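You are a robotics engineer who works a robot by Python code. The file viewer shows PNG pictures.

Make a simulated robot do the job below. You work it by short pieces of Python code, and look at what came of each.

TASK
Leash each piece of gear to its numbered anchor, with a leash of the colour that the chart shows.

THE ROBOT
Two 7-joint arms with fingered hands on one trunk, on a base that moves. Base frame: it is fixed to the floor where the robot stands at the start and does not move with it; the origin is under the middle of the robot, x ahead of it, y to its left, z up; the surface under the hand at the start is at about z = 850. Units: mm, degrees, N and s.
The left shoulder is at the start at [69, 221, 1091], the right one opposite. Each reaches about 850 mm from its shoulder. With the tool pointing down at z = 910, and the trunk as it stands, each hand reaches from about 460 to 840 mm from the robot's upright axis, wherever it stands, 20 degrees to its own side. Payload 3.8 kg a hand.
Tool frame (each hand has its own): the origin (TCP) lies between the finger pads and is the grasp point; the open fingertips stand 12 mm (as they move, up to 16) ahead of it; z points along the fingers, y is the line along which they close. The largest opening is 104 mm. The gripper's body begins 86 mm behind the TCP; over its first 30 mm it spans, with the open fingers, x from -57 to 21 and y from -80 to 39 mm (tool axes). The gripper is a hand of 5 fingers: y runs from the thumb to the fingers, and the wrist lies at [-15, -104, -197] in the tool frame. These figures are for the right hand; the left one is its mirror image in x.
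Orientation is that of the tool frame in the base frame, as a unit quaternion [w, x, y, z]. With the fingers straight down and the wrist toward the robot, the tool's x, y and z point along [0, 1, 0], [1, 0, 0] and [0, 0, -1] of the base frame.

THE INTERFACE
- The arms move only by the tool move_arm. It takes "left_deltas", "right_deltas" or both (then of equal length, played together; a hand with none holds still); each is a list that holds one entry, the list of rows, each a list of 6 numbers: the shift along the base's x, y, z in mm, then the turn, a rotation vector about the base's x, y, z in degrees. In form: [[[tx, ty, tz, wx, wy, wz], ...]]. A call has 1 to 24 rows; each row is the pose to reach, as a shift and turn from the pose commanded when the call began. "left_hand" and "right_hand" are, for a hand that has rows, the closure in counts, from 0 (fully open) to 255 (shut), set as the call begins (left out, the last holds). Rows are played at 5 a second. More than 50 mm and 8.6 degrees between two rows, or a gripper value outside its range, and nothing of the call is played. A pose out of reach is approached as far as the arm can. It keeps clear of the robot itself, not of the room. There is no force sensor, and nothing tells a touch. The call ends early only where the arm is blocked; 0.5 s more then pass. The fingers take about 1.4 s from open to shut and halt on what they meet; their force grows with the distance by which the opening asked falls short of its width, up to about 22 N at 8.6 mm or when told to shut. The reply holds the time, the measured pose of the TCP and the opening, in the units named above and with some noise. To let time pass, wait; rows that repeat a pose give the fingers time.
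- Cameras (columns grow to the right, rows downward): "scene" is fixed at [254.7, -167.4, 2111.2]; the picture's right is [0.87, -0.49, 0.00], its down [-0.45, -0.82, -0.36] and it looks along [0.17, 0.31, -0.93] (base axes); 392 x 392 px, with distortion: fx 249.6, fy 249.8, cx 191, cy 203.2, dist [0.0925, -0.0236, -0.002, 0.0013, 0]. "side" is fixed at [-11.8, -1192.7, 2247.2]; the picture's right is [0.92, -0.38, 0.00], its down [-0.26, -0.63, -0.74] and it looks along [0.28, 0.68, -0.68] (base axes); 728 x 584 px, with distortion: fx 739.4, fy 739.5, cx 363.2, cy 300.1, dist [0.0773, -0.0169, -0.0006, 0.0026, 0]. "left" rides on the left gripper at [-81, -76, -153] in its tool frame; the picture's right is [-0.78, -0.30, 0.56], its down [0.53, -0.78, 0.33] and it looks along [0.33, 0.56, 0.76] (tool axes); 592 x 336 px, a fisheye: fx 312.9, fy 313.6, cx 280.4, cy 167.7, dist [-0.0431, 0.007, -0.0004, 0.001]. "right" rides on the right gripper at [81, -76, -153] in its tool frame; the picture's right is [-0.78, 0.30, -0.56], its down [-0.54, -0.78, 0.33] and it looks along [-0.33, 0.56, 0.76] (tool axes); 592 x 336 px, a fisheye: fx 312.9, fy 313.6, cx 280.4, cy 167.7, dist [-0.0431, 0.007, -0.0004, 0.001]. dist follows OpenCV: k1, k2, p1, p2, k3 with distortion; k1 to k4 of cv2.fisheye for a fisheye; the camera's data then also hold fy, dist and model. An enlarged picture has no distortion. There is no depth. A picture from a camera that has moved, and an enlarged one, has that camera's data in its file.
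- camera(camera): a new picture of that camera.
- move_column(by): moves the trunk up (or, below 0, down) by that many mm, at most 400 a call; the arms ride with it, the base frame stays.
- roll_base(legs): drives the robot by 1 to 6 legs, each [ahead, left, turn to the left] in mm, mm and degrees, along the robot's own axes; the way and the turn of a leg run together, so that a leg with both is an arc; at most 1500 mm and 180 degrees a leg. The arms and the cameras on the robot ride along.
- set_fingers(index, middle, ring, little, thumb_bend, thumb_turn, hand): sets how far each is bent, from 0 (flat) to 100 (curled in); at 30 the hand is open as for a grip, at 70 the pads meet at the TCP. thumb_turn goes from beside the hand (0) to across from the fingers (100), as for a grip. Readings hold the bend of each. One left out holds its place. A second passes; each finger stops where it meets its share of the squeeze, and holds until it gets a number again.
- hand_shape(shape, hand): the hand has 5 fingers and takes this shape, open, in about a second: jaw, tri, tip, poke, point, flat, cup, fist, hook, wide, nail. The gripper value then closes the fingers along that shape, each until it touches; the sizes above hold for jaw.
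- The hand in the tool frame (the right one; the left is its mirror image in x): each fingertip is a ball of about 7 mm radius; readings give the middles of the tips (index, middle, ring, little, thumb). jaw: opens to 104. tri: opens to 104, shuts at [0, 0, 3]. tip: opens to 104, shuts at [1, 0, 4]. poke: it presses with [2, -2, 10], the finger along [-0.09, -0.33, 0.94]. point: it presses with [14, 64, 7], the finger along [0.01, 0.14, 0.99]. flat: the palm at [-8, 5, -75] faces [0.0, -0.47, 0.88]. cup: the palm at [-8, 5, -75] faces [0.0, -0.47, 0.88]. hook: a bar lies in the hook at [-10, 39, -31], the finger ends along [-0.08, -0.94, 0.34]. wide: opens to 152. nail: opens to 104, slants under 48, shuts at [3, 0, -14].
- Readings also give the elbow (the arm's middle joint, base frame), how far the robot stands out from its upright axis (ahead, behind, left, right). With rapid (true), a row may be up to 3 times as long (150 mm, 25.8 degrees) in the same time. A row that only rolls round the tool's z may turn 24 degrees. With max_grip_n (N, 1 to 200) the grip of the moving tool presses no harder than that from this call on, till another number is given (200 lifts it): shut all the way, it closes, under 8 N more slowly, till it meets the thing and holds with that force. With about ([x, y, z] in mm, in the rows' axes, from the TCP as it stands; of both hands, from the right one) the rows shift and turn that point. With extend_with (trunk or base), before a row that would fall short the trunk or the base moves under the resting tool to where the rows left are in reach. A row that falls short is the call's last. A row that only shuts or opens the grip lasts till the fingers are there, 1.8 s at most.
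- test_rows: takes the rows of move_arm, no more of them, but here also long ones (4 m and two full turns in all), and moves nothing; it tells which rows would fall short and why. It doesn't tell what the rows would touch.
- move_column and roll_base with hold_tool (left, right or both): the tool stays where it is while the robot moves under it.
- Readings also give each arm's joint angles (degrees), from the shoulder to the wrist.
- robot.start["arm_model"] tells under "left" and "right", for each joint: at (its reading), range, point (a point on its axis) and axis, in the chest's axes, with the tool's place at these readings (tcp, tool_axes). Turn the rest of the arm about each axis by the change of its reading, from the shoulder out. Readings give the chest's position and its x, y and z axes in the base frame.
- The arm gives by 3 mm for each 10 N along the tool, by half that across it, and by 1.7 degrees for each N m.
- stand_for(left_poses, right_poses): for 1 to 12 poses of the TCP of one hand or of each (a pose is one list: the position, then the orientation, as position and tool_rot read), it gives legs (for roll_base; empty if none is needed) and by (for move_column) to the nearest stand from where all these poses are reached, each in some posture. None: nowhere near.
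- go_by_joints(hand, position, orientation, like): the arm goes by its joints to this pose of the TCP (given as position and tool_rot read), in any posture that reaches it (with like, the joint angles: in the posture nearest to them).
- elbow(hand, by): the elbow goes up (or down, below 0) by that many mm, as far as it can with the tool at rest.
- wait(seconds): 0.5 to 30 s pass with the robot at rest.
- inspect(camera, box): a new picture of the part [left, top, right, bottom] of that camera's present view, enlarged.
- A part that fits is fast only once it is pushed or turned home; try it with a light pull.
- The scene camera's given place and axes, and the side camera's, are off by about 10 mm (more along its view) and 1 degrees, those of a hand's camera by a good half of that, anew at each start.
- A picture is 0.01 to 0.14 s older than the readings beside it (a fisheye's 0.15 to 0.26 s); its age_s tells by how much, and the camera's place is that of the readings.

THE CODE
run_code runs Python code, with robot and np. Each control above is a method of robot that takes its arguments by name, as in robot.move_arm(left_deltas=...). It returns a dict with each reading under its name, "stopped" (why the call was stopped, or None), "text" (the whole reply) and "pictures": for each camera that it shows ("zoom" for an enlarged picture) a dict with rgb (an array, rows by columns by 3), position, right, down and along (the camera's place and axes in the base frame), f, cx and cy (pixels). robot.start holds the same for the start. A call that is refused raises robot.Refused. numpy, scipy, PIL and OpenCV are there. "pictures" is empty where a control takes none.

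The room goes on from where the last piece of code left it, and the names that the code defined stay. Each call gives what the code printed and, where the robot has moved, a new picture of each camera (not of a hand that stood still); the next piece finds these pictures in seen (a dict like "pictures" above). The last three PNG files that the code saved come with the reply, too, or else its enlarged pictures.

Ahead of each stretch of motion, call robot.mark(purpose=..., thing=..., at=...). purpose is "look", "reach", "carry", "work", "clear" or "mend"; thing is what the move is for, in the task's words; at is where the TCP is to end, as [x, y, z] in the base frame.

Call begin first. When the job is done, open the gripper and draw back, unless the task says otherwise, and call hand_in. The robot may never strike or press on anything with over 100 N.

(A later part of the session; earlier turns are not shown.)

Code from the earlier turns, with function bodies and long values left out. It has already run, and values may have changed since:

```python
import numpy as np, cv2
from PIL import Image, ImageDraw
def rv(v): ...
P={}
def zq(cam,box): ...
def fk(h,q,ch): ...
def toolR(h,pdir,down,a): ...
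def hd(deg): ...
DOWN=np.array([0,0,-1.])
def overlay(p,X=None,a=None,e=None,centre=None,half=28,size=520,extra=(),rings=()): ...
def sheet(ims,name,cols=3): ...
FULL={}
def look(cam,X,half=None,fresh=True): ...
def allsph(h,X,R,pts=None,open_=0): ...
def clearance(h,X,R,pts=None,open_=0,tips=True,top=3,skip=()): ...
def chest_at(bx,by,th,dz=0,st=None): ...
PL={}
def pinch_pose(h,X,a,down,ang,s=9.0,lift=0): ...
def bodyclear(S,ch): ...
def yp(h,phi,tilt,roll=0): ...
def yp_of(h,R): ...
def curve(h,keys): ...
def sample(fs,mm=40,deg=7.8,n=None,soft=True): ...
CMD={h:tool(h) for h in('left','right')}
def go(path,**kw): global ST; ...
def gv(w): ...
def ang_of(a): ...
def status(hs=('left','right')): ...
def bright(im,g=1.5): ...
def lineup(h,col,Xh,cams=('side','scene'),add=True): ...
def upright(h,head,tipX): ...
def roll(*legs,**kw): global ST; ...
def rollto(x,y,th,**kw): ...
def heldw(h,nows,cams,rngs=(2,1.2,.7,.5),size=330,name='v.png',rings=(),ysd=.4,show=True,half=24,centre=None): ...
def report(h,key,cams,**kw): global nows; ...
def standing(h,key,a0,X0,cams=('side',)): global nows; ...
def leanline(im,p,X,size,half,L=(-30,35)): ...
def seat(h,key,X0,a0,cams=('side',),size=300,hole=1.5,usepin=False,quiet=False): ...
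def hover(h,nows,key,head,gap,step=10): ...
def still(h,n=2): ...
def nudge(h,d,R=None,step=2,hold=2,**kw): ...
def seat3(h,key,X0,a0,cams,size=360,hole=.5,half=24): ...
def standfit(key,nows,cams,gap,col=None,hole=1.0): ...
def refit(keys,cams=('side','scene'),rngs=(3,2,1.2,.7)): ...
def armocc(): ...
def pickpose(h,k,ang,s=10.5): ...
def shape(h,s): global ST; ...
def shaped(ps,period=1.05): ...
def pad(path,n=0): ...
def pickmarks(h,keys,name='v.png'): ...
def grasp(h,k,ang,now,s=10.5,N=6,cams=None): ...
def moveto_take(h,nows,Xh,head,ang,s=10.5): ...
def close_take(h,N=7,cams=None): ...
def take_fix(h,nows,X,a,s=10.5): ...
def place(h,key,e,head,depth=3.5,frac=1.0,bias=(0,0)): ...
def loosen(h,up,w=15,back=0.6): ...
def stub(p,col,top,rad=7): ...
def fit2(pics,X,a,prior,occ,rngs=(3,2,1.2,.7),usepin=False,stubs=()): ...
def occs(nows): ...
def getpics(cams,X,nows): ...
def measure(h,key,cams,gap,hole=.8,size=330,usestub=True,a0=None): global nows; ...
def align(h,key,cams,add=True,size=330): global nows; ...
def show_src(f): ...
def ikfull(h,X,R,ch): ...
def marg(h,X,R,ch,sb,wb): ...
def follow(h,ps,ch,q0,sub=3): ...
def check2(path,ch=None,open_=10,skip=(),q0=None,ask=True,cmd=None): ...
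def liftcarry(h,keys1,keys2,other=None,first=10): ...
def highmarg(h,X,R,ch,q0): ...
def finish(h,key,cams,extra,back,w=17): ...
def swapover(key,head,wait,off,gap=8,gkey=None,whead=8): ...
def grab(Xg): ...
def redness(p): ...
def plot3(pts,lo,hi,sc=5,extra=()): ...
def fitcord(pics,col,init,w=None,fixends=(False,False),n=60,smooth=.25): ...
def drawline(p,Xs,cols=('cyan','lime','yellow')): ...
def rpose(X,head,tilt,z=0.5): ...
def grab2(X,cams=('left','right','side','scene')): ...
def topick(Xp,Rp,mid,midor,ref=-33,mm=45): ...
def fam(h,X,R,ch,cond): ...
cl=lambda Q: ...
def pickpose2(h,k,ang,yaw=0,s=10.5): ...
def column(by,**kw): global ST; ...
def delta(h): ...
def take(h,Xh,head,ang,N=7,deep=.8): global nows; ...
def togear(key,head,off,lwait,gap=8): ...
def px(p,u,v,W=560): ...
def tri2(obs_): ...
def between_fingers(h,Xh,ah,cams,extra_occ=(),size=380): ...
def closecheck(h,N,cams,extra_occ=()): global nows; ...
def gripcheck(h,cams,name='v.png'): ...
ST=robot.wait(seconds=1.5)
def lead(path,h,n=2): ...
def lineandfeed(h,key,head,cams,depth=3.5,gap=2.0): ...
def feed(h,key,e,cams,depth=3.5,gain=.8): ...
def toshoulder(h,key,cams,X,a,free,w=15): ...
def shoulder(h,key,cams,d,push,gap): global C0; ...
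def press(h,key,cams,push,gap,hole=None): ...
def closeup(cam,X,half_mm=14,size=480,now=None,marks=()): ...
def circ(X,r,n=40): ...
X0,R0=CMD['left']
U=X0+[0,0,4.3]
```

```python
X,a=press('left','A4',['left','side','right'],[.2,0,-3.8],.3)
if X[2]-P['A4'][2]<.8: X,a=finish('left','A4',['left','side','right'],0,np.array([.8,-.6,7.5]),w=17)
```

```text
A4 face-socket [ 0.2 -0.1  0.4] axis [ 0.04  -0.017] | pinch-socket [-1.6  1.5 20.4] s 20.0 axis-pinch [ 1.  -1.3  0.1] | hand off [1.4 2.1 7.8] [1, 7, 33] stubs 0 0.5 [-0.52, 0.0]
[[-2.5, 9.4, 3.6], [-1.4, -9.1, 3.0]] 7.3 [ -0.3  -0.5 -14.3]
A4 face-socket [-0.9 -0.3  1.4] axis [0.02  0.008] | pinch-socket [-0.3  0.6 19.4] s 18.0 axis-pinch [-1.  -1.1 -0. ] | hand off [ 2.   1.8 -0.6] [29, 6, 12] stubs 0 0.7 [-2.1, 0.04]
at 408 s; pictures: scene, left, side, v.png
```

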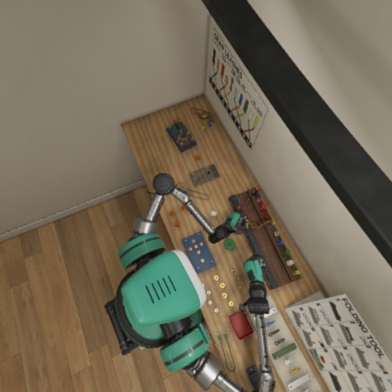

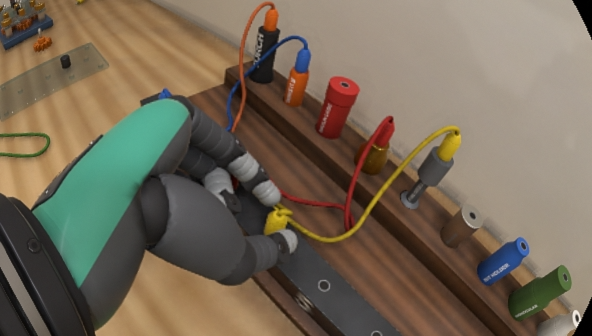

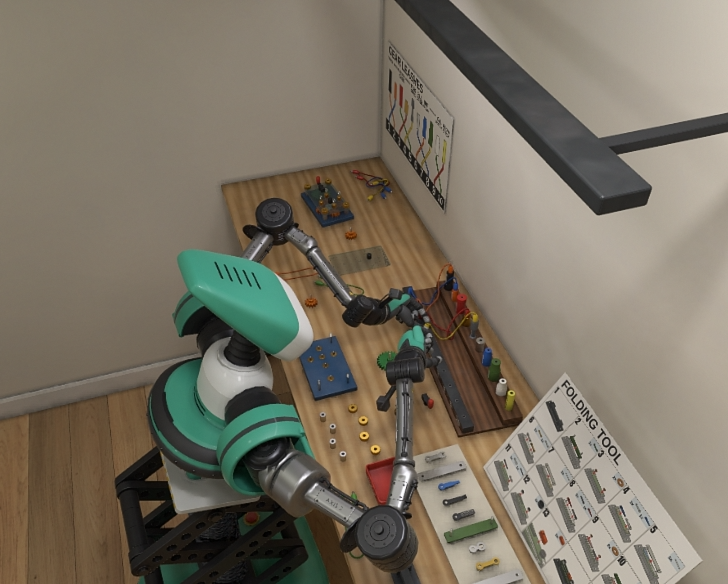

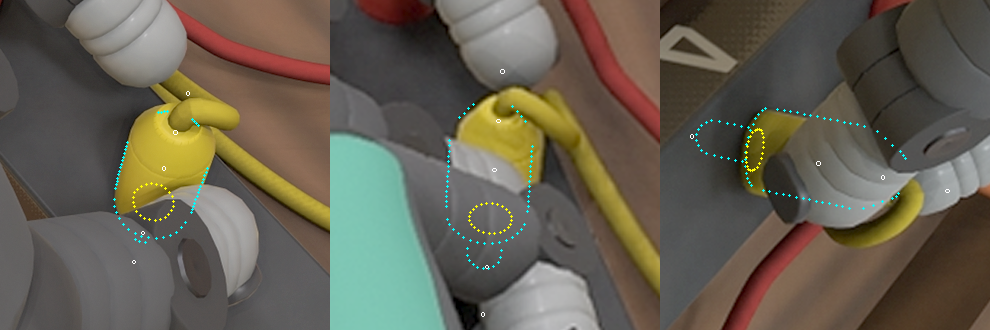

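```python
COL='green'; refit(['N1a','N1b','O2a','O2b','N2a','N2b'])
cr_=lambda Q:(Q[:,5]<0)&(Q[:,2]<0)&(Q[:,0]>20)
def famE(h,X,R,ch,cond,zmin=985):
    s=ikfull(h,X,R,ch)
    if s is None: return None
    Q=s['Q'].reshape(-1,7); M=s['M'].ravel(); E=np.tile(s['E'],(4,1)); ok=cond(Q)&((E[:,2]>zmin)|(E[:,0]<200+.07*E[:,1]))
    idx=np.argsort(-np.where(ok,M,-999))[:40]; best=None
    for i in idx:
        if not ok[i]: break
        bc=bodyclear(allsph(h,X,R,fk(h,Q[i],ch)[2]),ch)
        if bc>15: return round(M[i]),Q[i].round(0).astype(int).tolist(),E[i].round(0).astype(int).tolist(),round(bc)
    return 'body'
for K in('N1b','O2a','O2b'):
    Xp,Rp=pickpose('right',K,52); print(K,Xp.round(),np.round(yp_of('right',Rp)),clearance('right',Xp,Rp,open_=6,tips=False,top=3))
    for by,th in((-100,0),(-100,25),(0,0),(0,15),(100,0),(200,0),(300,0)):
        print('  ',by,th,famE('right',Xp,Rp,chest_at(72+.072*by,by,th),cr_))
```

```text
N1a [504.3 336.8 854.9] 133.4 [0, 65] 0.23
N1b [479.7 317.1 854.9] 160.7 [0, 16] 0.28
O2a [378.6 402.4 854.9] 121.6 [14, 0] 0.58
O2b [381.3 382.2 854.9] 112.3 [5, 0] 0.32
N2a [ 318.2 -362.   854.9] 77.5 [0, 58] 0.37
N2b [ 291.  -355.9  854.9] 77.6 [0, 62] 0.38
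N1b [492. 312. 860.] [161.  38.] [(3.2, 'glass', 'litPIP'), (7.2, 'table', 'litPIP'), (32.7, 'gear1', 'thumbIP')]
   -100 0 None
   -100 25 (33, [105, 10, -89, 69, 116, -45, 15], [520, -153, 1009], 185)
   0 0 (11, [105, -12, -90, 59, 126, -52, 0], [448, -131, 1010], 150)
   0 15 (37, [105, 14, -89, 82, 117, -46, 13], [514, -152, 1008], 194)
   100 0 (32, [105, 9, -89, 84, 123, -50, 4], [469, -139, 1008], 185)
   200 0 (43, [100, 28, -85, 101, 120, -55, 3], [453, -133, 992], 196)
   300 0 (33, [98, 46, -82, 111, 125, -60, -4], [412, -111, 990], 191)
O2a [385. 391. 860.] [122.  38.] [(7.2, 'table', 'litPIP'), (36.0, 'gear1', 'palm'), (39.5, 'gear2', 'flange')]
   -100 0 (-18, [104, -41, -91, 53, 61, -44, 88], [362, -106, 1011], 68)
   -100 25 (17, [105, -6, -90, 85, 46, -57, 110], [482, -85, 1008], 160)
   0 0 (4, [101, -19, -89, 89, 49, -53, 100], [435, -99, 994], 126)
   0 15 (22, [105, -1, -91, 103, 45, -58, 112], [495, -80, 1007], 139)
   100 0 (23, [101, 0, -89, 113, 46, -57, 105], [467, -90, 990], 87)
   200 0 (11, [124, 17, -104, 133, 46, -43, 123], [461, -79, 1099], 62)
   300 0 (-5, [130, 40, -111, 149, 47, -36, 117], [417, -87, 1106], 50)
O2b [386. 370. 860.] [112.  38.] [(7.2, 'table', 'litPIP'), (20.0, 'gear1', 'palm'), (25.8, 'gear2', 'palm')]
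   -100 0 (-14, [101, -37, -89, 64, 46, -55, 104], [375, -120, 1000], 74)
   -100 25 (18, [105, -5, -90, 92, 40, -67, 122], [485, -88, 1008], 161)
   0 0 (6, [101, -17, -90, 96, 42, -63, 113], [438, -107, 993], 112)
   0 15 (23, [104, 0, -91, 108, 40, -69, 124], [496, -82, 1007], 111)
   100 0 (24, [101, 1, -89, 119, 40, -67, 117], [467, -96, 989], 62)
   200 0 (5, [125, 18, -103, 139, 42, -53, 135], [458, -85, 1102], 39)
   300 0 (-11, [132, 43, -113, 155, 40, -45, 129], [407, -99, 1108], 39)
at 408 s; pictures: 3355_zoom.png, 3357_zoom.png, 3359_zoom.png
```

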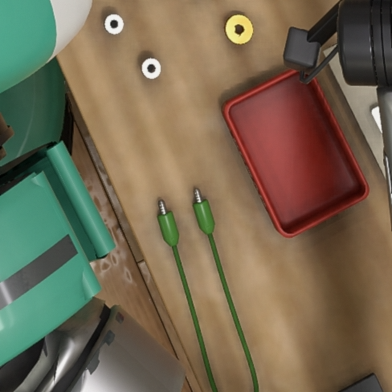

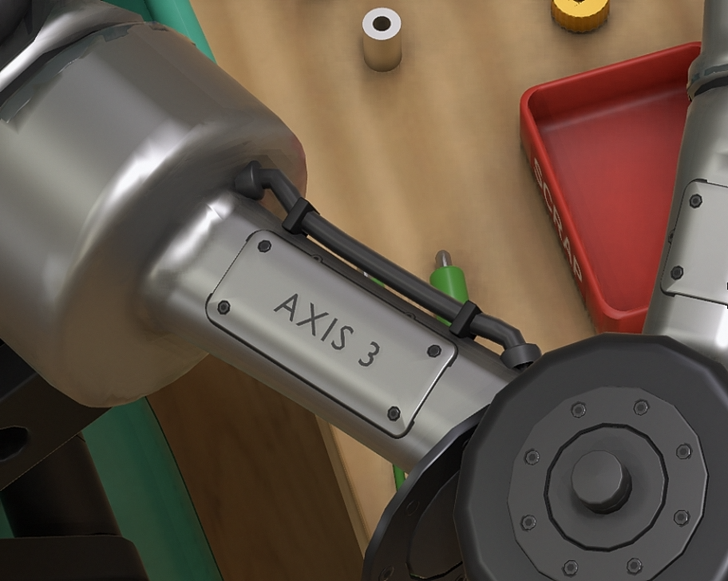

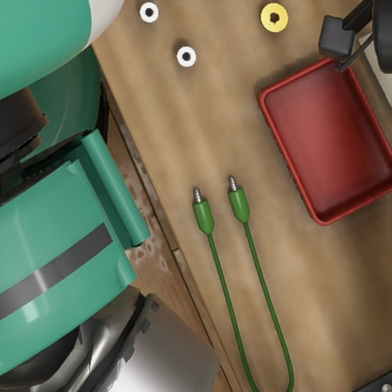

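```python
PL['N1b']=(np.array([484.2,317.2,854.9]),hd(132.5)); PL['N1a']=(np.array([504.3,336.8,854.9]),hd(132.5))
PL['O2a']=(np.array([375.,396,854.9]),hd(176)); PL['O2b']=(np.array([372.,368,854.9]),hd(176))
for K in('N1b','O2b'):
    Xp,Rp=pickpose('right',K,52); print(K,Xp.round(),np.round(yp_of('right',Rp)),clearance('right',Xp,Rp,open_=6,tips=False,top=3))
    for by,th in((-100,0),(-100,15),(-100,25),(-50,0),(0,0),(50,0),(100,0),(200,0)):
        c2=chest_at(72+.072*by,by,th)
        print('  ',by,th,famE('right',Xp,Rp,c2,cr_),'| lift',famE('right',Xp+[15,-15,300],yp('right',150,-10),c2,cr_))
print(ST['stands out'] if 'stands out' in ST else [k for k in ST])
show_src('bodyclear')
sheet([bright(Image.fromarray(zq('side',[100,330,360,584])['rgb']))],'v.png',1)
```

```text
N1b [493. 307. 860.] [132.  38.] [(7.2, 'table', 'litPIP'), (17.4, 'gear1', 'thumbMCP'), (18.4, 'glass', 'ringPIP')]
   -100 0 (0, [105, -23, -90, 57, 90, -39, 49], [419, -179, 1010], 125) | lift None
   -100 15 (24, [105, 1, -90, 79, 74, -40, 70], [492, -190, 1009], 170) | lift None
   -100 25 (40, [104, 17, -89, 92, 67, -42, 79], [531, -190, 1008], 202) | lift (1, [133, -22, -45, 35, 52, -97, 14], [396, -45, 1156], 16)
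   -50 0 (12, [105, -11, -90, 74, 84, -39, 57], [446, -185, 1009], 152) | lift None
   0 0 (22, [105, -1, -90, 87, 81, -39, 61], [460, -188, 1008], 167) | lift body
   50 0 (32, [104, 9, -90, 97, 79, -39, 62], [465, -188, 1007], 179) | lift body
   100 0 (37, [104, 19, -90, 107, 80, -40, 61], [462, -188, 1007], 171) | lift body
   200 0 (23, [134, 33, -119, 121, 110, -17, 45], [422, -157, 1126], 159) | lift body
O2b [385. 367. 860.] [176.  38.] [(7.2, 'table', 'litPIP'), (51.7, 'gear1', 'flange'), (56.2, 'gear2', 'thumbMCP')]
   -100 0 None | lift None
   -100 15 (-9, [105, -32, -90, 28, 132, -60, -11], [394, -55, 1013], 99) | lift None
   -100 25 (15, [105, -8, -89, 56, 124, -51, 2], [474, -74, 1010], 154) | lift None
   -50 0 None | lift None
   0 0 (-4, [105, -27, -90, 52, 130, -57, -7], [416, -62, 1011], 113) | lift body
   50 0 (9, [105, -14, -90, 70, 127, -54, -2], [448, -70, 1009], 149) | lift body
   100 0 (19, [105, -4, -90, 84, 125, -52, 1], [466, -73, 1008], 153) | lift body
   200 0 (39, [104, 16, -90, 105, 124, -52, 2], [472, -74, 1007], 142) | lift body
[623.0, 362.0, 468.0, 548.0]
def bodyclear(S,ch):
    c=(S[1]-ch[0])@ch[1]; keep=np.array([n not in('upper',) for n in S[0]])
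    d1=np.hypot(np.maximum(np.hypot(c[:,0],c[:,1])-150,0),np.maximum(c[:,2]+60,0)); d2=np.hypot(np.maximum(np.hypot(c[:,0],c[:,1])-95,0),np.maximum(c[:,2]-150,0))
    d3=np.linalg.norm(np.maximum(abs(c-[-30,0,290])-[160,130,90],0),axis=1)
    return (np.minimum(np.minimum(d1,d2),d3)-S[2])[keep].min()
at 408 s; pictures: v.png
```

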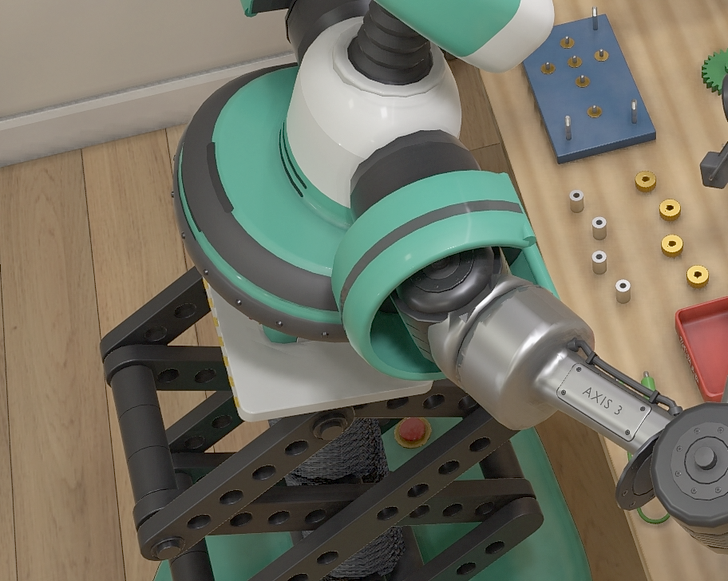

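```python
K='N1b'; BX,BY=74,30
b=ST['robot x, y, heading']; dB=np.array([BX-b[0],BY-b[1],0])
# stage 1, before the roll: the left hand leaves the anchor and parks at the left, the right rises and turns
X0,R0=CMD['left']; Lpark=np.array([640.,470,1030])
fl=curve('left',[(0,X0,R0,-32),(.2,X0+[-8,5,48],R0),(.4,X0+[-25,50,105],(-40,42)),(1,Lpark-dB,(-52,45))])
Xp,Rp=pickpose('right',K,52); Xr,Rr=CMD['right']
Xab=Xp+[8,-8,110]
fr=curve('right',[(0,Xr,Rr,188),(.5,np.array([575.,-10,1030]),(165,-15)),(1,Xab-dB,Rp)])
pl=sample({'left':fl},mm=40)['left']; pr=sample({'right':fr},mm=40)['right']
path=pad({'left':pl,'right':[CMD['right']]*4+pr}); q1=check2(path,open_=6,skip=('pA4',))
c2=chest_at(BX,BY,0); cmd2={h:(path[h][-1][0]+dB,path[h][-1][1]) for h in path}
down=sample({'right':curve('right',[(0,*cmd2['right'],132),(1,Xp,Rp)])},mm=25)
q2=check2(down,c2,open_=6,q0=q1,ask=False,cmd=cmd2); q2['left']=q1['left']
HO=np.array([650.,85,1212])
for rh in(10,25):
    Ru=toolR('right',DOWN,hd(rh),52)
    f=curve('right',[(0,Xp,Rp,132),(.25,Xp+[8,-8,150],Rp),(.5,Xp+[25,-20,305],Rp),(.75,np.array([600.,190,1205]),(150,0)),(1,HO,Ru)])
    pr2=sample({'right':f},mm=40)['right']
    XL,RL=pinch_pose('left',HO+hd(rh)*10+[0,0,-253]-58*hd(-45),DOWN,hd(-45),-45,s=10.5)
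    pl2=sample({'left':curve('left',[(0,*cmd2['left'],None),(1,XL,RL)])},mm=40)['left']
    p=pad({'right':pr2,'left':[cmd2['left']]*(len(pr2)-5)+pl2}); check2(p,c2,open_=6,q0=q2,ask=False,cmd=cmd2)
```

```text
left 19 rows; margin 12 at 0 err 0.0 step 11 end q [-38, 83, 81, 106, 89, -60, 64] elbow [162.0, 415.0, 1014.0] clear ((25.3, 'pA3', 'ringPIP'), 0) body 107
right 19 rows; margin 13 at 0 err 0.0 step 11 end q [119, 6, -86, 90, 97, -44, 57] elbow [449.0, -322.0, 1081.0] clear ((97.1, 'white gear', 'litPIP'), 18) body 97
between arms ((92.9, 'cam', 'litMCP'), 0)
robot: every row is in reach
right 6 rows; margin 28 at 5 err 0.0 step 3 end q [111, 5, -96, 93, 85, -33, 64] elbow [464.0, -187.0, 1039.0] clear ((7.2, 'table', 'litPIP'), 5) body 132
between arms ((151.9, 'thumbIP', 'indexPIP'), 0)
right 28 rows; margin 10 at 12 err 0.0 step 10 end q [136, 26, -71, 84, 100, -63, -49] elbow [408.0, -291.0, 1162.0] clear ((22.9, 'gear1', 'thumbIP'), 0) body -14
left 28 rows; margin 7 at 25 err 0.0 step 10 end q [-44, 124, 78, 135, 54, -80, 145] elbow [340.0, 476.0, 1106.0] clear ((92.7, 'mech', 'litPIP'), 0) body 88
between arms ((83.0, 'cam', 'indexMCP'), 27)
right 29 rows; margin 10 at 12 err 0.0 step 10 end q [129, 24, -63, 77, 110, -68, -69] elbow [424.0, -286.0, 1137.0] clear ((23.0, 'gear1', 'thumbIP'), 0) body -13
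left 29 rows; margin 7 at 26 err 0.0 step 10 end q [-44, 124, 78, 136, 54, -80, 145] elbow [338.0, 479.0, 1105.0] clear ((92.7, 'mech', 'litPIP'), 0) body 87
between arms ((84.6, 'cam', 'indexPIP'), 27)
at 408 s; pictures: scene, side
```

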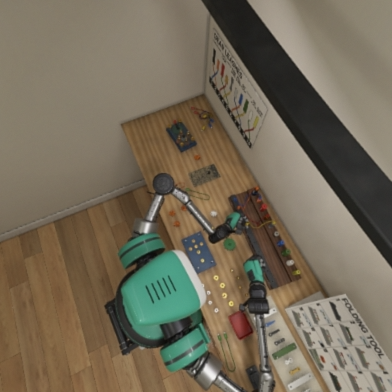

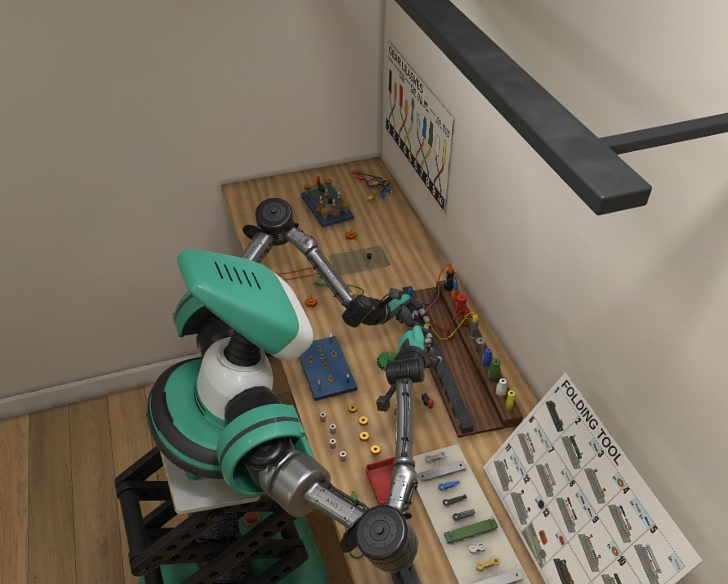

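```python
def bodyrows(h,ps,ch,q0):
    t=follow(h,ps,ch,q0); return [round(bodyclear(allsph(h,X,R,fk(h,q[0],ch)[2]),ch)) for (X,R),q in zip(ps,t)],[round(q[1]) for q in t]
Ru=toolR('right',DOWN,hd(15),52); HO=np.array([655.,70,1212])
for keys in([(.25,Xp+[10,-8,150],(134,38)),(.5,Xp+[40,-20,300],(145,38)),(.75,np.array([640.,170,1205]),(165,5))],
            [(.25,Xp+[10,-8,150],(134,40)),(.5,Xp+[40,-20,300],(140,50)),(.75,np.array([640.,170,1205]),(165,15))]):
    f=curve('right',[(0,Xp,Rp,132)]+keys+[(1,HO,Ru)]); pr2=sample({'right':f},mm=40)['right']
    print(*bodyrows('right',pr2,c2,q2['right']),sep='\n')
```

```text
[150, 141, 132, 122, 112, 99, 83, 62, 33, -70, -23, 165, -70, 156, -70, -11, -58, -70, -64, -13, 36, 82, 111]
[28, 29, 29, 28, 27, 25, 22, 17, 9, -60, -170, -17906, -17791, -17896, -18159, -18209, -18244, -18259, -18270, -18279, -18288, -18295, -18298]
[150, 142, 134, 126, 118, 111, 102, 88, 59, -62, 144, -65, -53, 52, 73, -3, -4, 38, 18, -45, -70, -70, -20, 7]
[28, 29, 29, 29, 28, 27, 24, 21, 14, -27, -2589, -3193, -4449, -4487, -4331, -4124, -4096, -4097, -4085, -4067, -4052, -4044, -4038, -4038]
at 408 s; pictures: none, as the robot has not moved
```

```python
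import inspect as _I
import ast
SRC={}
for f in ['lib.py']+['lib%d.py'%i for i in range(2,23)]:
    s=open(f).read()
    try: t=ast.parse(s)
    except Exception as e: print(f,e); continue
    for n in t.body:
        if isinstance(n,ast.FunctionDef): SRC[n.name]=(f,ast.get_source_segment(s,n))
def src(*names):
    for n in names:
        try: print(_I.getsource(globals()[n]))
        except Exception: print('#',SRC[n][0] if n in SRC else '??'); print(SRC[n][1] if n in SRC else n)
print(list(SRC))
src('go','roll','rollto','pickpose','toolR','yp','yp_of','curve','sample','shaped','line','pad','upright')
```

```text
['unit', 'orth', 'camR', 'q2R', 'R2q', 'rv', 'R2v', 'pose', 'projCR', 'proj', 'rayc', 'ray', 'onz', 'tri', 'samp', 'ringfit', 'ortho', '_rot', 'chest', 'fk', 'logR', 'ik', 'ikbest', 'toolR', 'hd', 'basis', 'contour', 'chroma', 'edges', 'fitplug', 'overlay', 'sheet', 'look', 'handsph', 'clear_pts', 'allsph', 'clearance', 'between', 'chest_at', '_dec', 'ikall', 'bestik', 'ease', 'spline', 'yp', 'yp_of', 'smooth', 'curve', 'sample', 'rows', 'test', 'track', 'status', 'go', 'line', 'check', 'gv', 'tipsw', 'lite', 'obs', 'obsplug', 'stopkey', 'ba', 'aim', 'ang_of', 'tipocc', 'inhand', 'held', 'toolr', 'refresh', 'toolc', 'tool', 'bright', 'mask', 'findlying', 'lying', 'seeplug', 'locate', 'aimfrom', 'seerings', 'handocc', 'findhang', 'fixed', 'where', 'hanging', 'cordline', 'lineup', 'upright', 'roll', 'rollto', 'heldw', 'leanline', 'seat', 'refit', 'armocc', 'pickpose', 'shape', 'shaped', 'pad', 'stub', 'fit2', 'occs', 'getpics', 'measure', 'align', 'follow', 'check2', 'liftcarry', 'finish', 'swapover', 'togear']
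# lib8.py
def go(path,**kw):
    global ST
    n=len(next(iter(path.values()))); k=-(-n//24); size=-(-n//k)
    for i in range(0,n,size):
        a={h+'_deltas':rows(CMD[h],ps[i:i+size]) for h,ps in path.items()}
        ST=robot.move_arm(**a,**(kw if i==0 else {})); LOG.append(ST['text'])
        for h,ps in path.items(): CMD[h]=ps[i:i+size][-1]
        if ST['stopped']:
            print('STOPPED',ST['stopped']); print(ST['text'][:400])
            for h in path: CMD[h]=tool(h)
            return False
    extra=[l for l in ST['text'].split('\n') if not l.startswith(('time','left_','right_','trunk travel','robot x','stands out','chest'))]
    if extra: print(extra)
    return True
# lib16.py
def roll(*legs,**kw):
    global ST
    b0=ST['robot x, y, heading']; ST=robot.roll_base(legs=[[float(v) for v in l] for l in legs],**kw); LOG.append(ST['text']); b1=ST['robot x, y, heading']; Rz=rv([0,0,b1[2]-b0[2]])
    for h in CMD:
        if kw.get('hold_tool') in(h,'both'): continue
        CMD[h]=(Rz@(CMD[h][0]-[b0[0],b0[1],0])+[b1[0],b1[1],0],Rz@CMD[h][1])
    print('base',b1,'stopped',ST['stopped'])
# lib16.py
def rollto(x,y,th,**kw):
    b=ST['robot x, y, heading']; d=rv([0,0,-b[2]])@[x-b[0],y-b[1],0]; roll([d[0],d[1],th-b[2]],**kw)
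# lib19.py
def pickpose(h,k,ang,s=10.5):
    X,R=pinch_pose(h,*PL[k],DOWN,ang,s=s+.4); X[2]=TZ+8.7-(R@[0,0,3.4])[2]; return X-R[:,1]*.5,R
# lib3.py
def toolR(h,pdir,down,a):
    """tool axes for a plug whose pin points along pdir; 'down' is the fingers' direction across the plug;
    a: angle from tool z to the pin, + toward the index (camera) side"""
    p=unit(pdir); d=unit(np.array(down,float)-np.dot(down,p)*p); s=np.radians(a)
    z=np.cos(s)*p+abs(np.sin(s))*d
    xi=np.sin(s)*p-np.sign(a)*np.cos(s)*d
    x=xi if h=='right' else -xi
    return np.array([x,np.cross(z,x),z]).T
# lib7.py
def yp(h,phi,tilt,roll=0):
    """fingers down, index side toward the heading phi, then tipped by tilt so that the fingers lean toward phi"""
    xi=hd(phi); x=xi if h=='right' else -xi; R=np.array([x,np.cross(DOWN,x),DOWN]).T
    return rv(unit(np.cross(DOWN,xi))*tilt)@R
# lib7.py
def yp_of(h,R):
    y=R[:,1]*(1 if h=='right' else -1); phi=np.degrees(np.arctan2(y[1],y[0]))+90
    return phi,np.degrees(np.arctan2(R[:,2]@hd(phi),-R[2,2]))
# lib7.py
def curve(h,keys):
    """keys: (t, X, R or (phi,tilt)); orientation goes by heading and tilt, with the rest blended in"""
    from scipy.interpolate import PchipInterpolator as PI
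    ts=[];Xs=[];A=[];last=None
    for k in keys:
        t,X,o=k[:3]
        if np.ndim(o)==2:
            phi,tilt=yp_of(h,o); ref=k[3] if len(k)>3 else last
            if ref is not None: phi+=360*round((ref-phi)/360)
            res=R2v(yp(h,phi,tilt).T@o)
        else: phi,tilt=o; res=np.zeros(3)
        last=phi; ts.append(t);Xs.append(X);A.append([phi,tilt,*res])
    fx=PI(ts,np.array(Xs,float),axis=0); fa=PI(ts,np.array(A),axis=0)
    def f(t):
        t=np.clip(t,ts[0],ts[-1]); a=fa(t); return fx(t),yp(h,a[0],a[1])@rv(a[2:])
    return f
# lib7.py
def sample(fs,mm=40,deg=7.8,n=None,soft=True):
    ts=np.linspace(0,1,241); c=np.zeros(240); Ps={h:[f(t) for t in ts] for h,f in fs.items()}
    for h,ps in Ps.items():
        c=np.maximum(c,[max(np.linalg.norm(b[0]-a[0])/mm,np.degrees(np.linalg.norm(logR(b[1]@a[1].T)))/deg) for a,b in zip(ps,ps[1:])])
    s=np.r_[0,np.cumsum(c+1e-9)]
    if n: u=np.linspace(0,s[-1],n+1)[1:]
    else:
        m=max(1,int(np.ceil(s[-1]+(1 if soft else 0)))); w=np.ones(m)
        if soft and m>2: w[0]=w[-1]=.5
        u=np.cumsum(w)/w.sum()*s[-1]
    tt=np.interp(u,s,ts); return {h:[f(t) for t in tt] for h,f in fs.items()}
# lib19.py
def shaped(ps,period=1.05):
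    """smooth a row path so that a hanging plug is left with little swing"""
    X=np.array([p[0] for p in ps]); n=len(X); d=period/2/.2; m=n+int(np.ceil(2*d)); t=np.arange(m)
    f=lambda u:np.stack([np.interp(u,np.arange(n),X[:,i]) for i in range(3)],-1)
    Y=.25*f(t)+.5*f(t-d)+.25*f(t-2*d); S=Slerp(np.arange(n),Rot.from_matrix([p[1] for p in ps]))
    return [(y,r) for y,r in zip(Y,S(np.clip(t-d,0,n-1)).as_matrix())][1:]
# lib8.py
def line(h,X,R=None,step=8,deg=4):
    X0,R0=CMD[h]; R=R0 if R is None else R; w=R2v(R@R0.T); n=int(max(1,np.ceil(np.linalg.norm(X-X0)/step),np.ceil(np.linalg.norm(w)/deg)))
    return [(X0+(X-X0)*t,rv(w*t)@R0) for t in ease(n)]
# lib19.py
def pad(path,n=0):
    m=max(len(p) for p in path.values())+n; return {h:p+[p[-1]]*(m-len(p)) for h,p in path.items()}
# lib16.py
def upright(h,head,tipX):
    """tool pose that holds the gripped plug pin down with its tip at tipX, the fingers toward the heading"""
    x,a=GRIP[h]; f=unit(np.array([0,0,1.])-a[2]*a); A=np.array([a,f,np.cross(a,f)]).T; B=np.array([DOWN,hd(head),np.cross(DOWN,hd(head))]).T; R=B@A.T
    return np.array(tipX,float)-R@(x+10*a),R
at 408 s; pictures: none, as the robot has not moved
```

```python
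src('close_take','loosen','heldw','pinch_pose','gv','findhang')
print(ST['text'])
for c in ('side','scene'):
    FULL[c]=dict(robot.camera(camera=c)['pictures'][c],cam=c)
Image.fromarray(FULL['side']['rgb']).resize((1456,1168),Image.BICUBIC).save('a.png')
Image.fromarray(FULL['scene']['rgb']).resize((980,980),Image.BICUBIC).save('b.png')
print({k:(v[0].round(1).tolist(),ang_of(v[1])) for k,v in PL.items()})
print({k:P[k].round(1).tolist() for k in P if k[0] in 'AG'})
```

```text
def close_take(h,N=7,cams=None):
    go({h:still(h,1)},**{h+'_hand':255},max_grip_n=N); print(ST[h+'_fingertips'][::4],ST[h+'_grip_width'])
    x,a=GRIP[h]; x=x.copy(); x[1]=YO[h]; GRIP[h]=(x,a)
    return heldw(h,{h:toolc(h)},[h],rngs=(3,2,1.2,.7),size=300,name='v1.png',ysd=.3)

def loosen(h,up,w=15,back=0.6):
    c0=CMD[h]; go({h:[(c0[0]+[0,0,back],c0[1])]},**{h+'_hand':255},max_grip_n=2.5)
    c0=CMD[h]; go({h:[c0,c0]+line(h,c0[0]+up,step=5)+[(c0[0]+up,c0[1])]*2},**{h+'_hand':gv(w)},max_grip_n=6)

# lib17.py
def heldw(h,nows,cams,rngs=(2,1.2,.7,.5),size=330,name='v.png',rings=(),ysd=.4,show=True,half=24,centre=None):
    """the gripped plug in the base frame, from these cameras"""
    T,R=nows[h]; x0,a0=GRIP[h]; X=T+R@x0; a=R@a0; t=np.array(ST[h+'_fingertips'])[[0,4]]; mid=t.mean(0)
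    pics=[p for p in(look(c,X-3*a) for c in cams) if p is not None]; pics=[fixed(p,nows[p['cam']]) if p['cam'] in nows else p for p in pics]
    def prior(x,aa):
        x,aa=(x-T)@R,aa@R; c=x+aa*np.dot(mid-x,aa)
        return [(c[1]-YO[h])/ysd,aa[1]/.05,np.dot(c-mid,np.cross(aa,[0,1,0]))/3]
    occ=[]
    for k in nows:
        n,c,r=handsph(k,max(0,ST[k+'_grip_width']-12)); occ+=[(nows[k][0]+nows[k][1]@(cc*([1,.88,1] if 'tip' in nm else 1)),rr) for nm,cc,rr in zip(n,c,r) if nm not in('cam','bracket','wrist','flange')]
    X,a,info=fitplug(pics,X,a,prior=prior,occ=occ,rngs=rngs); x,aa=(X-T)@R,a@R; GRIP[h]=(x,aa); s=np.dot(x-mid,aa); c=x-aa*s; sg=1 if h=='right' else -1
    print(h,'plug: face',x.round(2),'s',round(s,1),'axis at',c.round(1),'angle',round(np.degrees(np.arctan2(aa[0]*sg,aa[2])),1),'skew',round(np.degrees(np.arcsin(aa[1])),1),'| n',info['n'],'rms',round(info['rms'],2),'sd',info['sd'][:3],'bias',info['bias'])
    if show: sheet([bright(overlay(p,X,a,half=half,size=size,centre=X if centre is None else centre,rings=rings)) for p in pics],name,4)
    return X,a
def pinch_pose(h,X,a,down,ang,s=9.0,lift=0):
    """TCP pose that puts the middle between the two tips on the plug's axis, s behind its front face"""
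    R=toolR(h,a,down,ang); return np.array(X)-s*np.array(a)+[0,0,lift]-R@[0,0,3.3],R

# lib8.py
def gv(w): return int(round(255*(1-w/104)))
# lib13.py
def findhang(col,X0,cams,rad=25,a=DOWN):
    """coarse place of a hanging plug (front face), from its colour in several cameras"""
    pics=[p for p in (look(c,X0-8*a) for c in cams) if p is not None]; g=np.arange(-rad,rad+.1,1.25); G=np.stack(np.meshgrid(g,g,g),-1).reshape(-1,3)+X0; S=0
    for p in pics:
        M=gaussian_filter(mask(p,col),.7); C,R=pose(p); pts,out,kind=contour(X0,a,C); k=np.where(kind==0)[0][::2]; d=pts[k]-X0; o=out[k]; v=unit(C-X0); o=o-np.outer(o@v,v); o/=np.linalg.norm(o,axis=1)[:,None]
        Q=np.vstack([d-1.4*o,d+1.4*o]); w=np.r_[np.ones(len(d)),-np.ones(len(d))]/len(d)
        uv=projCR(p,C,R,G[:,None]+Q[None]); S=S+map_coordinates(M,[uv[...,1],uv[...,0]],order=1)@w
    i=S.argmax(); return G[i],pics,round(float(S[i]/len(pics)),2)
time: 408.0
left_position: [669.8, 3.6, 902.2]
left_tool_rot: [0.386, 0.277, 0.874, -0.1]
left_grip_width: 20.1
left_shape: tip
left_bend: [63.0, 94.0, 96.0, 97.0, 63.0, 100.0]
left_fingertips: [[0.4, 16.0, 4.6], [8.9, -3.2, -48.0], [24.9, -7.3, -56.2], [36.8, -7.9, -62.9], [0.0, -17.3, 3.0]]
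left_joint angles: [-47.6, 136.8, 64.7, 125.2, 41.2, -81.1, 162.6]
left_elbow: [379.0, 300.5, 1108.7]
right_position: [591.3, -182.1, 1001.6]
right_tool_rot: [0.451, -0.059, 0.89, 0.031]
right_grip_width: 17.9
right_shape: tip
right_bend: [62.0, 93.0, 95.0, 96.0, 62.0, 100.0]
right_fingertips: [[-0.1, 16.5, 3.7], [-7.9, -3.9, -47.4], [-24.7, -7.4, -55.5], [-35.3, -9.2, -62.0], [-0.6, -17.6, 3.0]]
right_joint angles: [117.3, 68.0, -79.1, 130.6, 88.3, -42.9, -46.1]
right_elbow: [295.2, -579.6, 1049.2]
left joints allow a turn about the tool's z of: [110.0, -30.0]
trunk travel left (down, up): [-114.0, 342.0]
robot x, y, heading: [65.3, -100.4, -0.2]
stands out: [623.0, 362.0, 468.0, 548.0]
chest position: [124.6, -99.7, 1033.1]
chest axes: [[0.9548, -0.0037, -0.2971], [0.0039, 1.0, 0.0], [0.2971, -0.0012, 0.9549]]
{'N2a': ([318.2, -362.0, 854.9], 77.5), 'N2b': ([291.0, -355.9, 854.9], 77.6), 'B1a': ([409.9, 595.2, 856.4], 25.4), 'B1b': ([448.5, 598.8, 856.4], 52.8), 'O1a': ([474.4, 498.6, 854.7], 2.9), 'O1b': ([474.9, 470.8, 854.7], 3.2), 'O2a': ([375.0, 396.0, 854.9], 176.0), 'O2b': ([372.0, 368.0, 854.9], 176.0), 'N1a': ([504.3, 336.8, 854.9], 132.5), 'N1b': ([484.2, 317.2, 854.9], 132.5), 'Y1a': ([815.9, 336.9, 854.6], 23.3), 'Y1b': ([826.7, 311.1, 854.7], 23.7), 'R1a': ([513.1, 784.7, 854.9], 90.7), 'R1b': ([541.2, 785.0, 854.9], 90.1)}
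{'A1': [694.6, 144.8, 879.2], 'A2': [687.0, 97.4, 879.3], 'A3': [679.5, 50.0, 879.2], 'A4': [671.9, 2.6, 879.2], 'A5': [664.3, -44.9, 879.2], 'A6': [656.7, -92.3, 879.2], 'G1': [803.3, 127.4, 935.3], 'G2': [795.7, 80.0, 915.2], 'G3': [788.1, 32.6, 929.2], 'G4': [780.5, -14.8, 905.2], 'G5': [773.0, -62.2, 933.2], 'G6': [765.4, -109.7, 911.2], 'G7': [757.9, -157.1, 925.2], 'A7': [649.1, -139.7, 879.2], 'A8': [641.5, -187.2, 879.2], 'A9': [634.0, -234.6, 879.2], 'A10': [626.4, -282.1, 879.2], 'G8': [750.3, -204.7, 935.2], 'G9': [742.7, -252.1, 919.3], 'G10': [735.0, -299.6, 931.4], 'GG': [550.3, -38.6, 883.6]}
at 408 s; pictures: a.png, b.png
```

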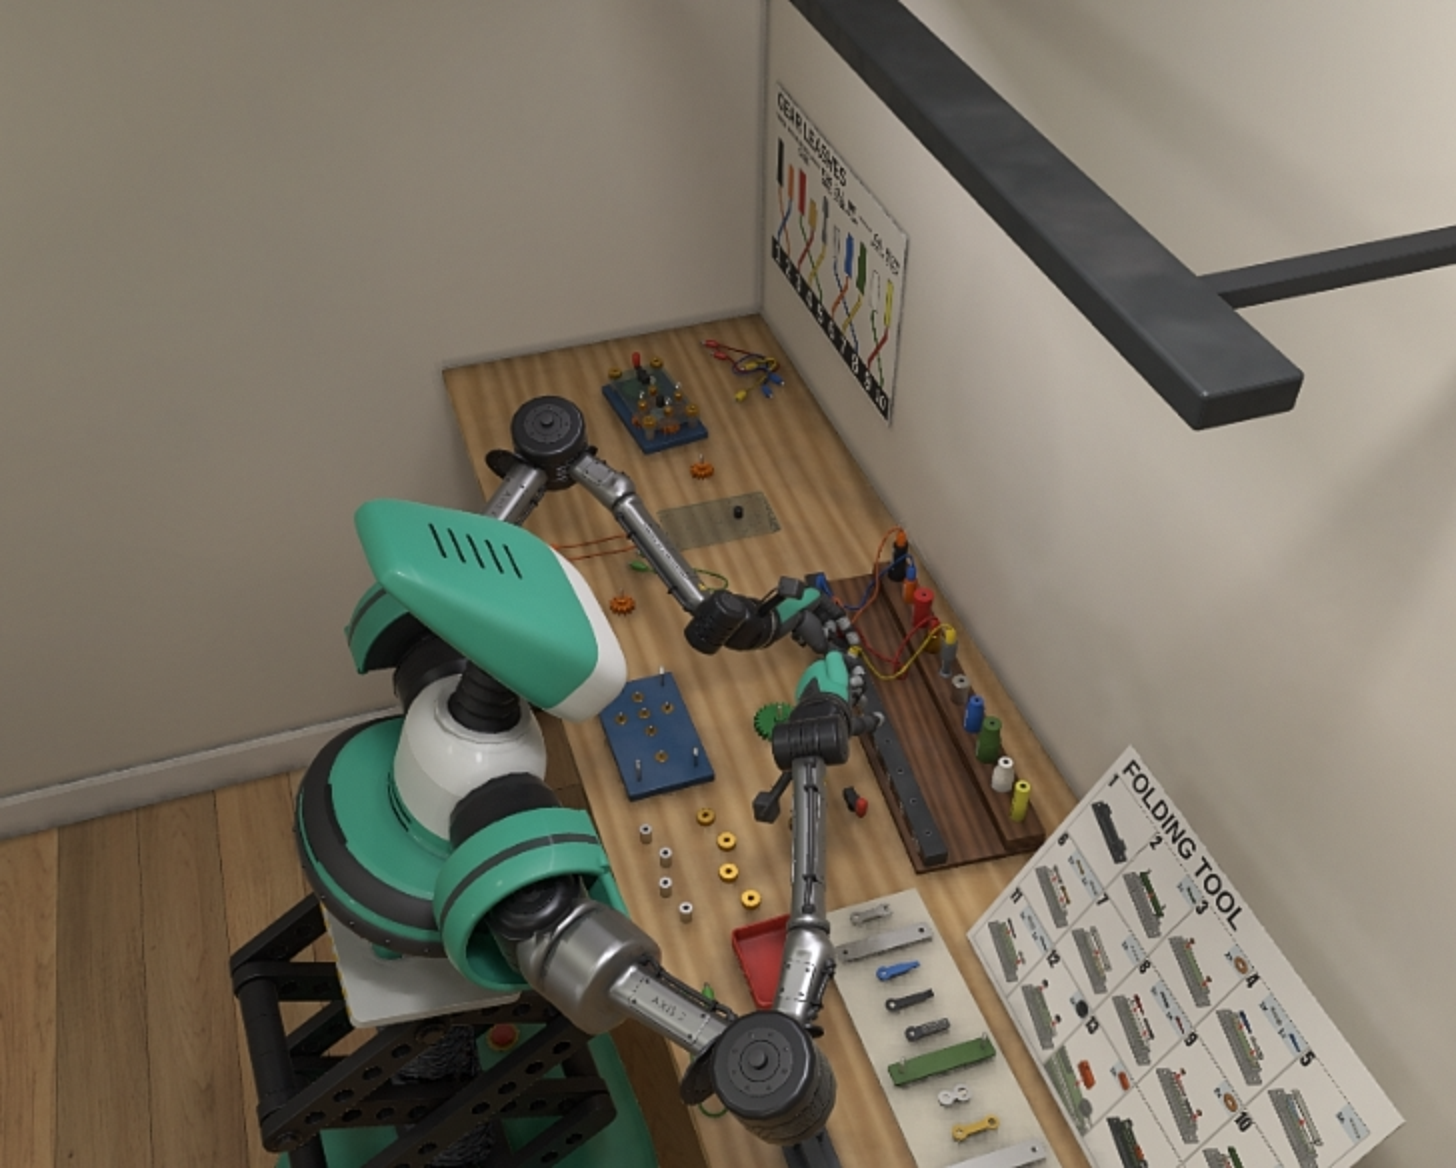

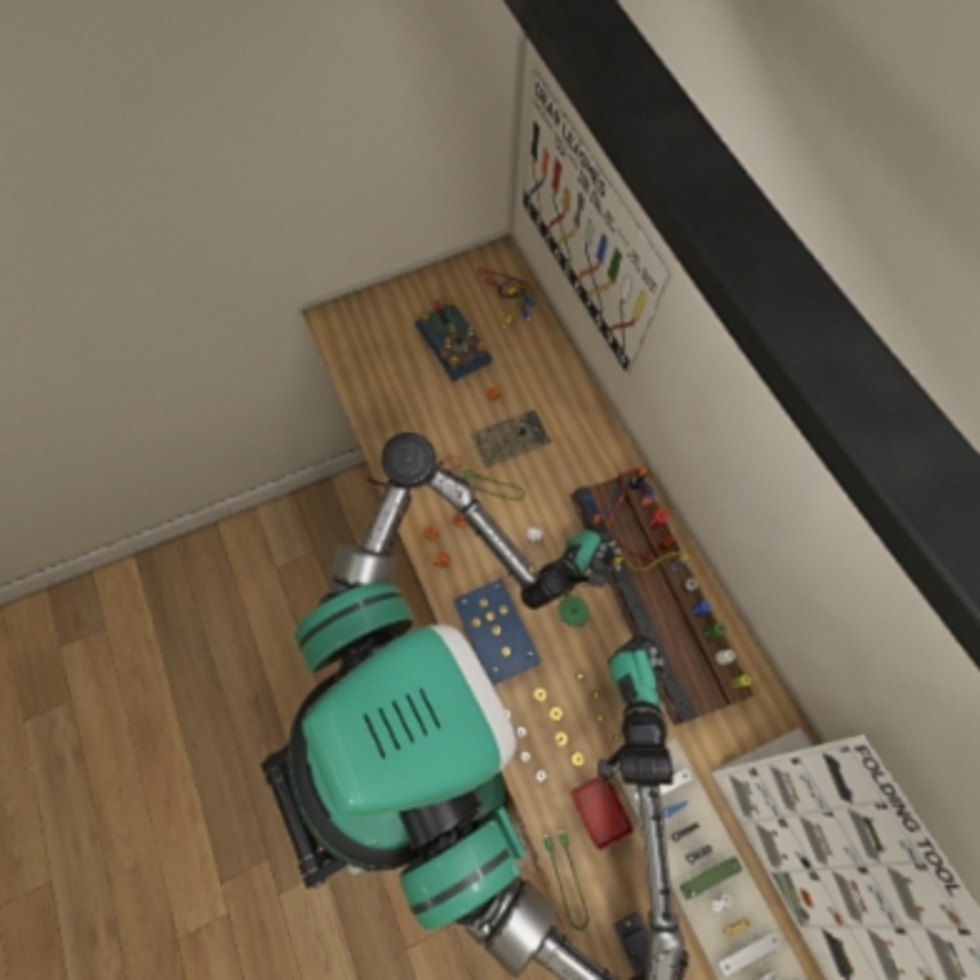

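```python
def chest2(bx,by,up):
    c,R=chest_at(bx,by,0); t=up/60
    return c+np.array([-26,0,66])*t, rv([0,-5.3*t,0])@R
Xp,Rp=pickpose('right','N1b',52); print(Xp.round(1),yp_of('right',Rp))
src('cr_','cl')
HO=np.array([650,85,1212.]); RHO=toolR('right',DOWN,hd(15),52); print(yp_of('right',RHO))
for up in (0,60):
  for by in (30,70,110,150):
    ch=chest2(72+.072*by,by,up)
    print(up,by,'pick',famE('right',Xp,Rp,ch,cr_),'| HO',famE('right',HO,RHO,ch,cr_))
```

```text
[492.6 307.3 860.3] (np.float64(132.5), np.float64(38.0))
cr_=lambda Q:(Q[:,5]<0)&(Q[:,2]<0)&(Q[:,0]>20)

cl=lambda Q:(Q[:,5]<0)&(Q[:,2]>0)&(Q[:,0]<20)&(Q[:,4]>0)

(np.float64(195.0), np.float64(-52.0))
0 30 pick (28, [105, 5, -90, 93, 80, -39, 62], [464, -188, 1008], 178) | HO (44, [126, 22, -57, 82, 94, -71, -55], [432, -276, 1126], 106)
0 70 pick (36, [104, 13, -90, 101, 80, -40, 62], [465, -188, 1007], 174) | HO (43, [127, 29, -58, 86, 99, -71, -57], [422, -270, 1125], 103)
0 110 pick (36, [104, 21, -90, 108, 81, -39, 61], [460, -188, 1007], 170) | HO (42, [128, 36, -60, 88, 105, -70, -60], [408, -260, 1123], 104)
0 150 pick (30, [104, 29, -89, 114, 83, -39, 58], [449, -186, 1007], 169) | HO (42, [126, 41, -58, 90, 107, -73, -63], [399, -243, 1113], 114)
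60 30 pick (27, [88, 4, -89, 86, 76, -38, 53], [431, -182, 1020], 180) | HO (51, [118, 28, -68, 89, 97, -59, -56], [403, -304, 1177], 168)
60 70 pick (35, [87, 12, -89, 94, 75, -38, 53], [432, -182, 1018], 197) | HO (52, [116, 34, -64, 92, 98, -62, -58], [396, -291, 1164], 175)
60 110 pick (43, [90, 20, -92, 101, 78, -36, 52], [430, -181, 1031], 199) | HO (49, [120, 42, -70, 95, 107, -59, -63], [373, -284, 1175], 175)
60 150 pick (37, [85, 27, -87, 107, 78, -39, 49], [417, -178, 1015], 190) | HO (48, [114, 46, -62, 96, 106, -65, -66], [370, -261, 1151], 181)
at 408 s; pictures: none, as the robot has not moved
```

```python
def liftpath(Xp,Rp,HO,RHO,k1=(45,-45,170),k2=(85,-90,295),o2=(140,25),k3=(620,150,1203),o3=(165,-15)):
    f=curve('right',[(0,Xp,Rp),(.08,Xp+[2,-2,35],Rp),(.3,Xp+k1,(133,36)),(.55,Xp+k2,o2),(.78,np.array(k3,float),o3),(1,HO,RHO)])
    return sample({'right':f},mm=36)['right']
for up in (0,60):
  for by in (40,80,120):
    ch=chest2(72+.072*by,by,up); q0=famE('right',Xp,Rp,ch,cr_)[1]
    ps=liftpath(Xp,Rp,HO+[0,by-40,0],RHO,k3=(620,150+(by-40)*.5,1203)); b,m=bodyrows('right',ps,ch,q0); t=follow('right',ps,ch,q0)
    print(up,by,len(ps),'body',min(b),'margin',min(m),'err',round(max(x[2] for x in t),1),t[-1][0].round(0))
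```

```text
0 40 23 body 20 margin 17 err 0.0 [128.  25. -61.  83.  98. -69. -55.]
0 80 23 body 43 margin 24 err 0.0 [128.  25. -61.  84.  98. -69. -55.]
0 120 23 body 63 margin 25 err 0.0 [129.  26. -61.  85.  99. -68. -54.]
60 40 23 body 86 margin 23 err 0.0 [114.  28. -61.  90.  93. -64. -56.]
60 80 23 body 103 margin 29 err 0.0 [114.  28. -62.  90.  93. -63. -55.]
60 120 23 body 118 margin 30 err 0.0 [114.  28. -62.  91.  93. -63. -55.]
at 408 s; pictures: none, as the robot has not moved
```

```python
BY=80; BX=72+.072*BY-1; b=ST['robot x, y, heading']; dB=np.array([BX-b[0],BY-b[1],0])
refit(['N1a','N1b'],cams=('side','scene')) if False else None
Lpark=np.array([650,470,1030.])
X0,R0=CMD['left']; print(yp_of('left',R0))
fl=curve('left',[(0,X0,R0,-33),(.14,X0+[-8,5,48],R0),(.3,X0+[-25,45,100],(-38,45)),(1,Lpark-dB,(-52,45))])
Xr,Rr=CMD['right']; pre=Xp+[12,-12,110]-dB
fr=curve('right',[(0,Xr,Rr,188),(.2,Xr+[-8,6,4],(185,-48)),(.6,np.array([545,-40,1000.]),(160,-5)),(1,pre,Rp)])
path=pad(sample({'left':fl,'right':fr},mm=42)); qe=check2(path,open_=10,skip=('pA4',))
ch=chest2(BX,BY,0); cmd={h:(path[h][-1][0]+dB,path[h][-1][1]) for h in path}
# the way of the roll
for t in np.linspace(0,1,6):
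    c=chest_at(b[0]+dB[0]*t,b[1]+dB[1]*t,0)
    print([clearance(h,path[h][-1][0]+dB*t,path[h][-1][1],fk(h,qe[h],c)[2],top=1) for h in path])
ps=[(Xp+[12,-12,110]+(np.array([-12,12,-110]))*t,Rp) for t in np.linspace(.2,1,5)]
q2=check2({'right':ps},ch=ch,q0=qe,ask=False,cmd=cmd)
ps=liftpath(Xp,Rp,HO+[0,40,0],RHO,k3=(620,170,1203)); q3=check2({'right':ps},ch=ch,q0={**qe,**q2},ask=False,cmd=cmd)
```

```text
(np.float64(-33.67312029739425), np.float64(47.03685349895856))
left 16 rows; margin 12 at 0 err 0.0 step 9 end q [-38, 86, 81, 112, 84, -60, 74] elbow [173.0, 414.0, 1022.0] clear ((26.7, 'pA3', 'ringPIP'), 0) body 105
right 16 rows; margin 13 at 0 err 0.0 step 9 end q [119, 16, -86, 100, 100, -44, 56] elbow [444.0, -375.0, 1081.0] clear ((81.7, 'post1', 'thumbIP'), 15) body 92
between arms ((91.9, 'cam', 'litMCP'), 0)
robot: every row is in reach
[[(150.5, 'knob', 'litPIP')], [(77.3, 'post1', 'thumbtip')]]
[[(149.3, 'knob', 'indextip')], [(95.1, 'post1', 'thumbIP')]]
[[(141.2, 'gear4', 'litPIP')], [(94.1, 'gear1', 'indextip')]]
[[(128.0, 'mech', 'litPIP')], [(83.0, 'gear1', 'thumbtip')]]
[[(106.1, 'mech', 'litPIP')], [(81.2, 'gear1', 'thumbtip')]]
[[(92.7, 'mech', 'litPIP')], [(88.9, 'gear1', 'thumbtip')]]
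right 5 rows; margin 38 at 4 err 0.0 step 3 end q [112, 15, -97, 103, 85, -33, 63] elbow [463.0, -186.0, 1042.0] clear ((7.2, 'table', 'litPIP'), 4) body 130
between arms ((158.7, 'thumbIP', 'indexPIP'), 0)
right 23 rows; margin 25 at 13 err 0.0 step 10 end q [132, 27, -66, 84, 102, -66, -56] elbow [417.0, -247.0, 1146.0] clear ((21.0, 'gear1', 'thumbIP'), 0) body 39
between arms ((157.3, 'thumbIP', 'indexPIP'), 3)
at 408 s; pictures: scene, side
```

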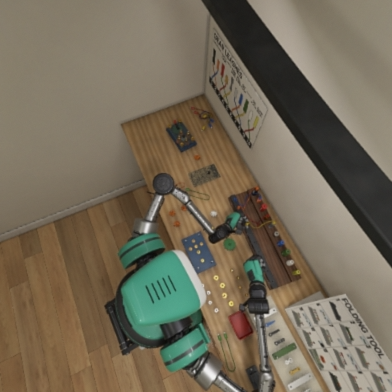

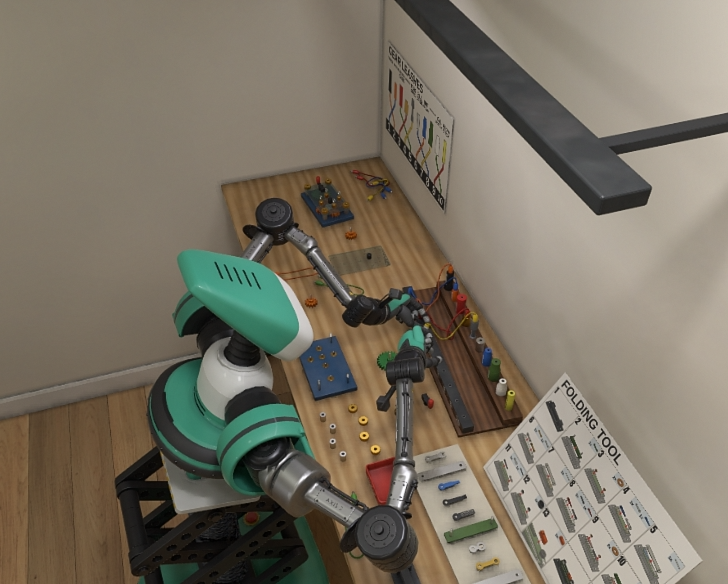

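```python
robot.mark(purpose='reach',thing='green leash plug',at=Xp.round(1).tolist())
go(path,left_hand=gv(27),right_hand=gv(19))
rollto(BX,BY,0)
status()
print(ST['chest position'])
ims=[]
for k in ('N1a','N1b'):
    for c in ('side','scene','right','left'):
        p=look(c,PL[k][0]-6*PL[k][1])
        if p is not None: ims.append(bright(overlay(p,*PL[k],half=40,size=300)))
sheet(ims,'v.png',4)
```

```text
base [78.6, 77.7, -0.1] stopped None
left cmd [ 651.2  468.6 1030. ] read off [-3.8  5.7  1. ] [-0.2  0.2 -0.2] cam off [-4.4  6.8  1.4] [ 0.1  0.4 -0.2] w 28.3 q [-27, 86, 70, 110, 84, -61, 73] elbow [187, 595, 1019]
right cmd [506.  293.7 970.3] read off [-3.6  2.8  1.8] [0.2 0.3 0.8] cam off [-2.5  4.   3.2] [0.2 0.3 0.7] w 17.9 q [120, 16, -87, 99, 102, -44, 54] elbow [455, -196, 1086]
[136.6, 79.0, 1032.8]
at 414 s; pictures: scene, right, left, side, v.png
```

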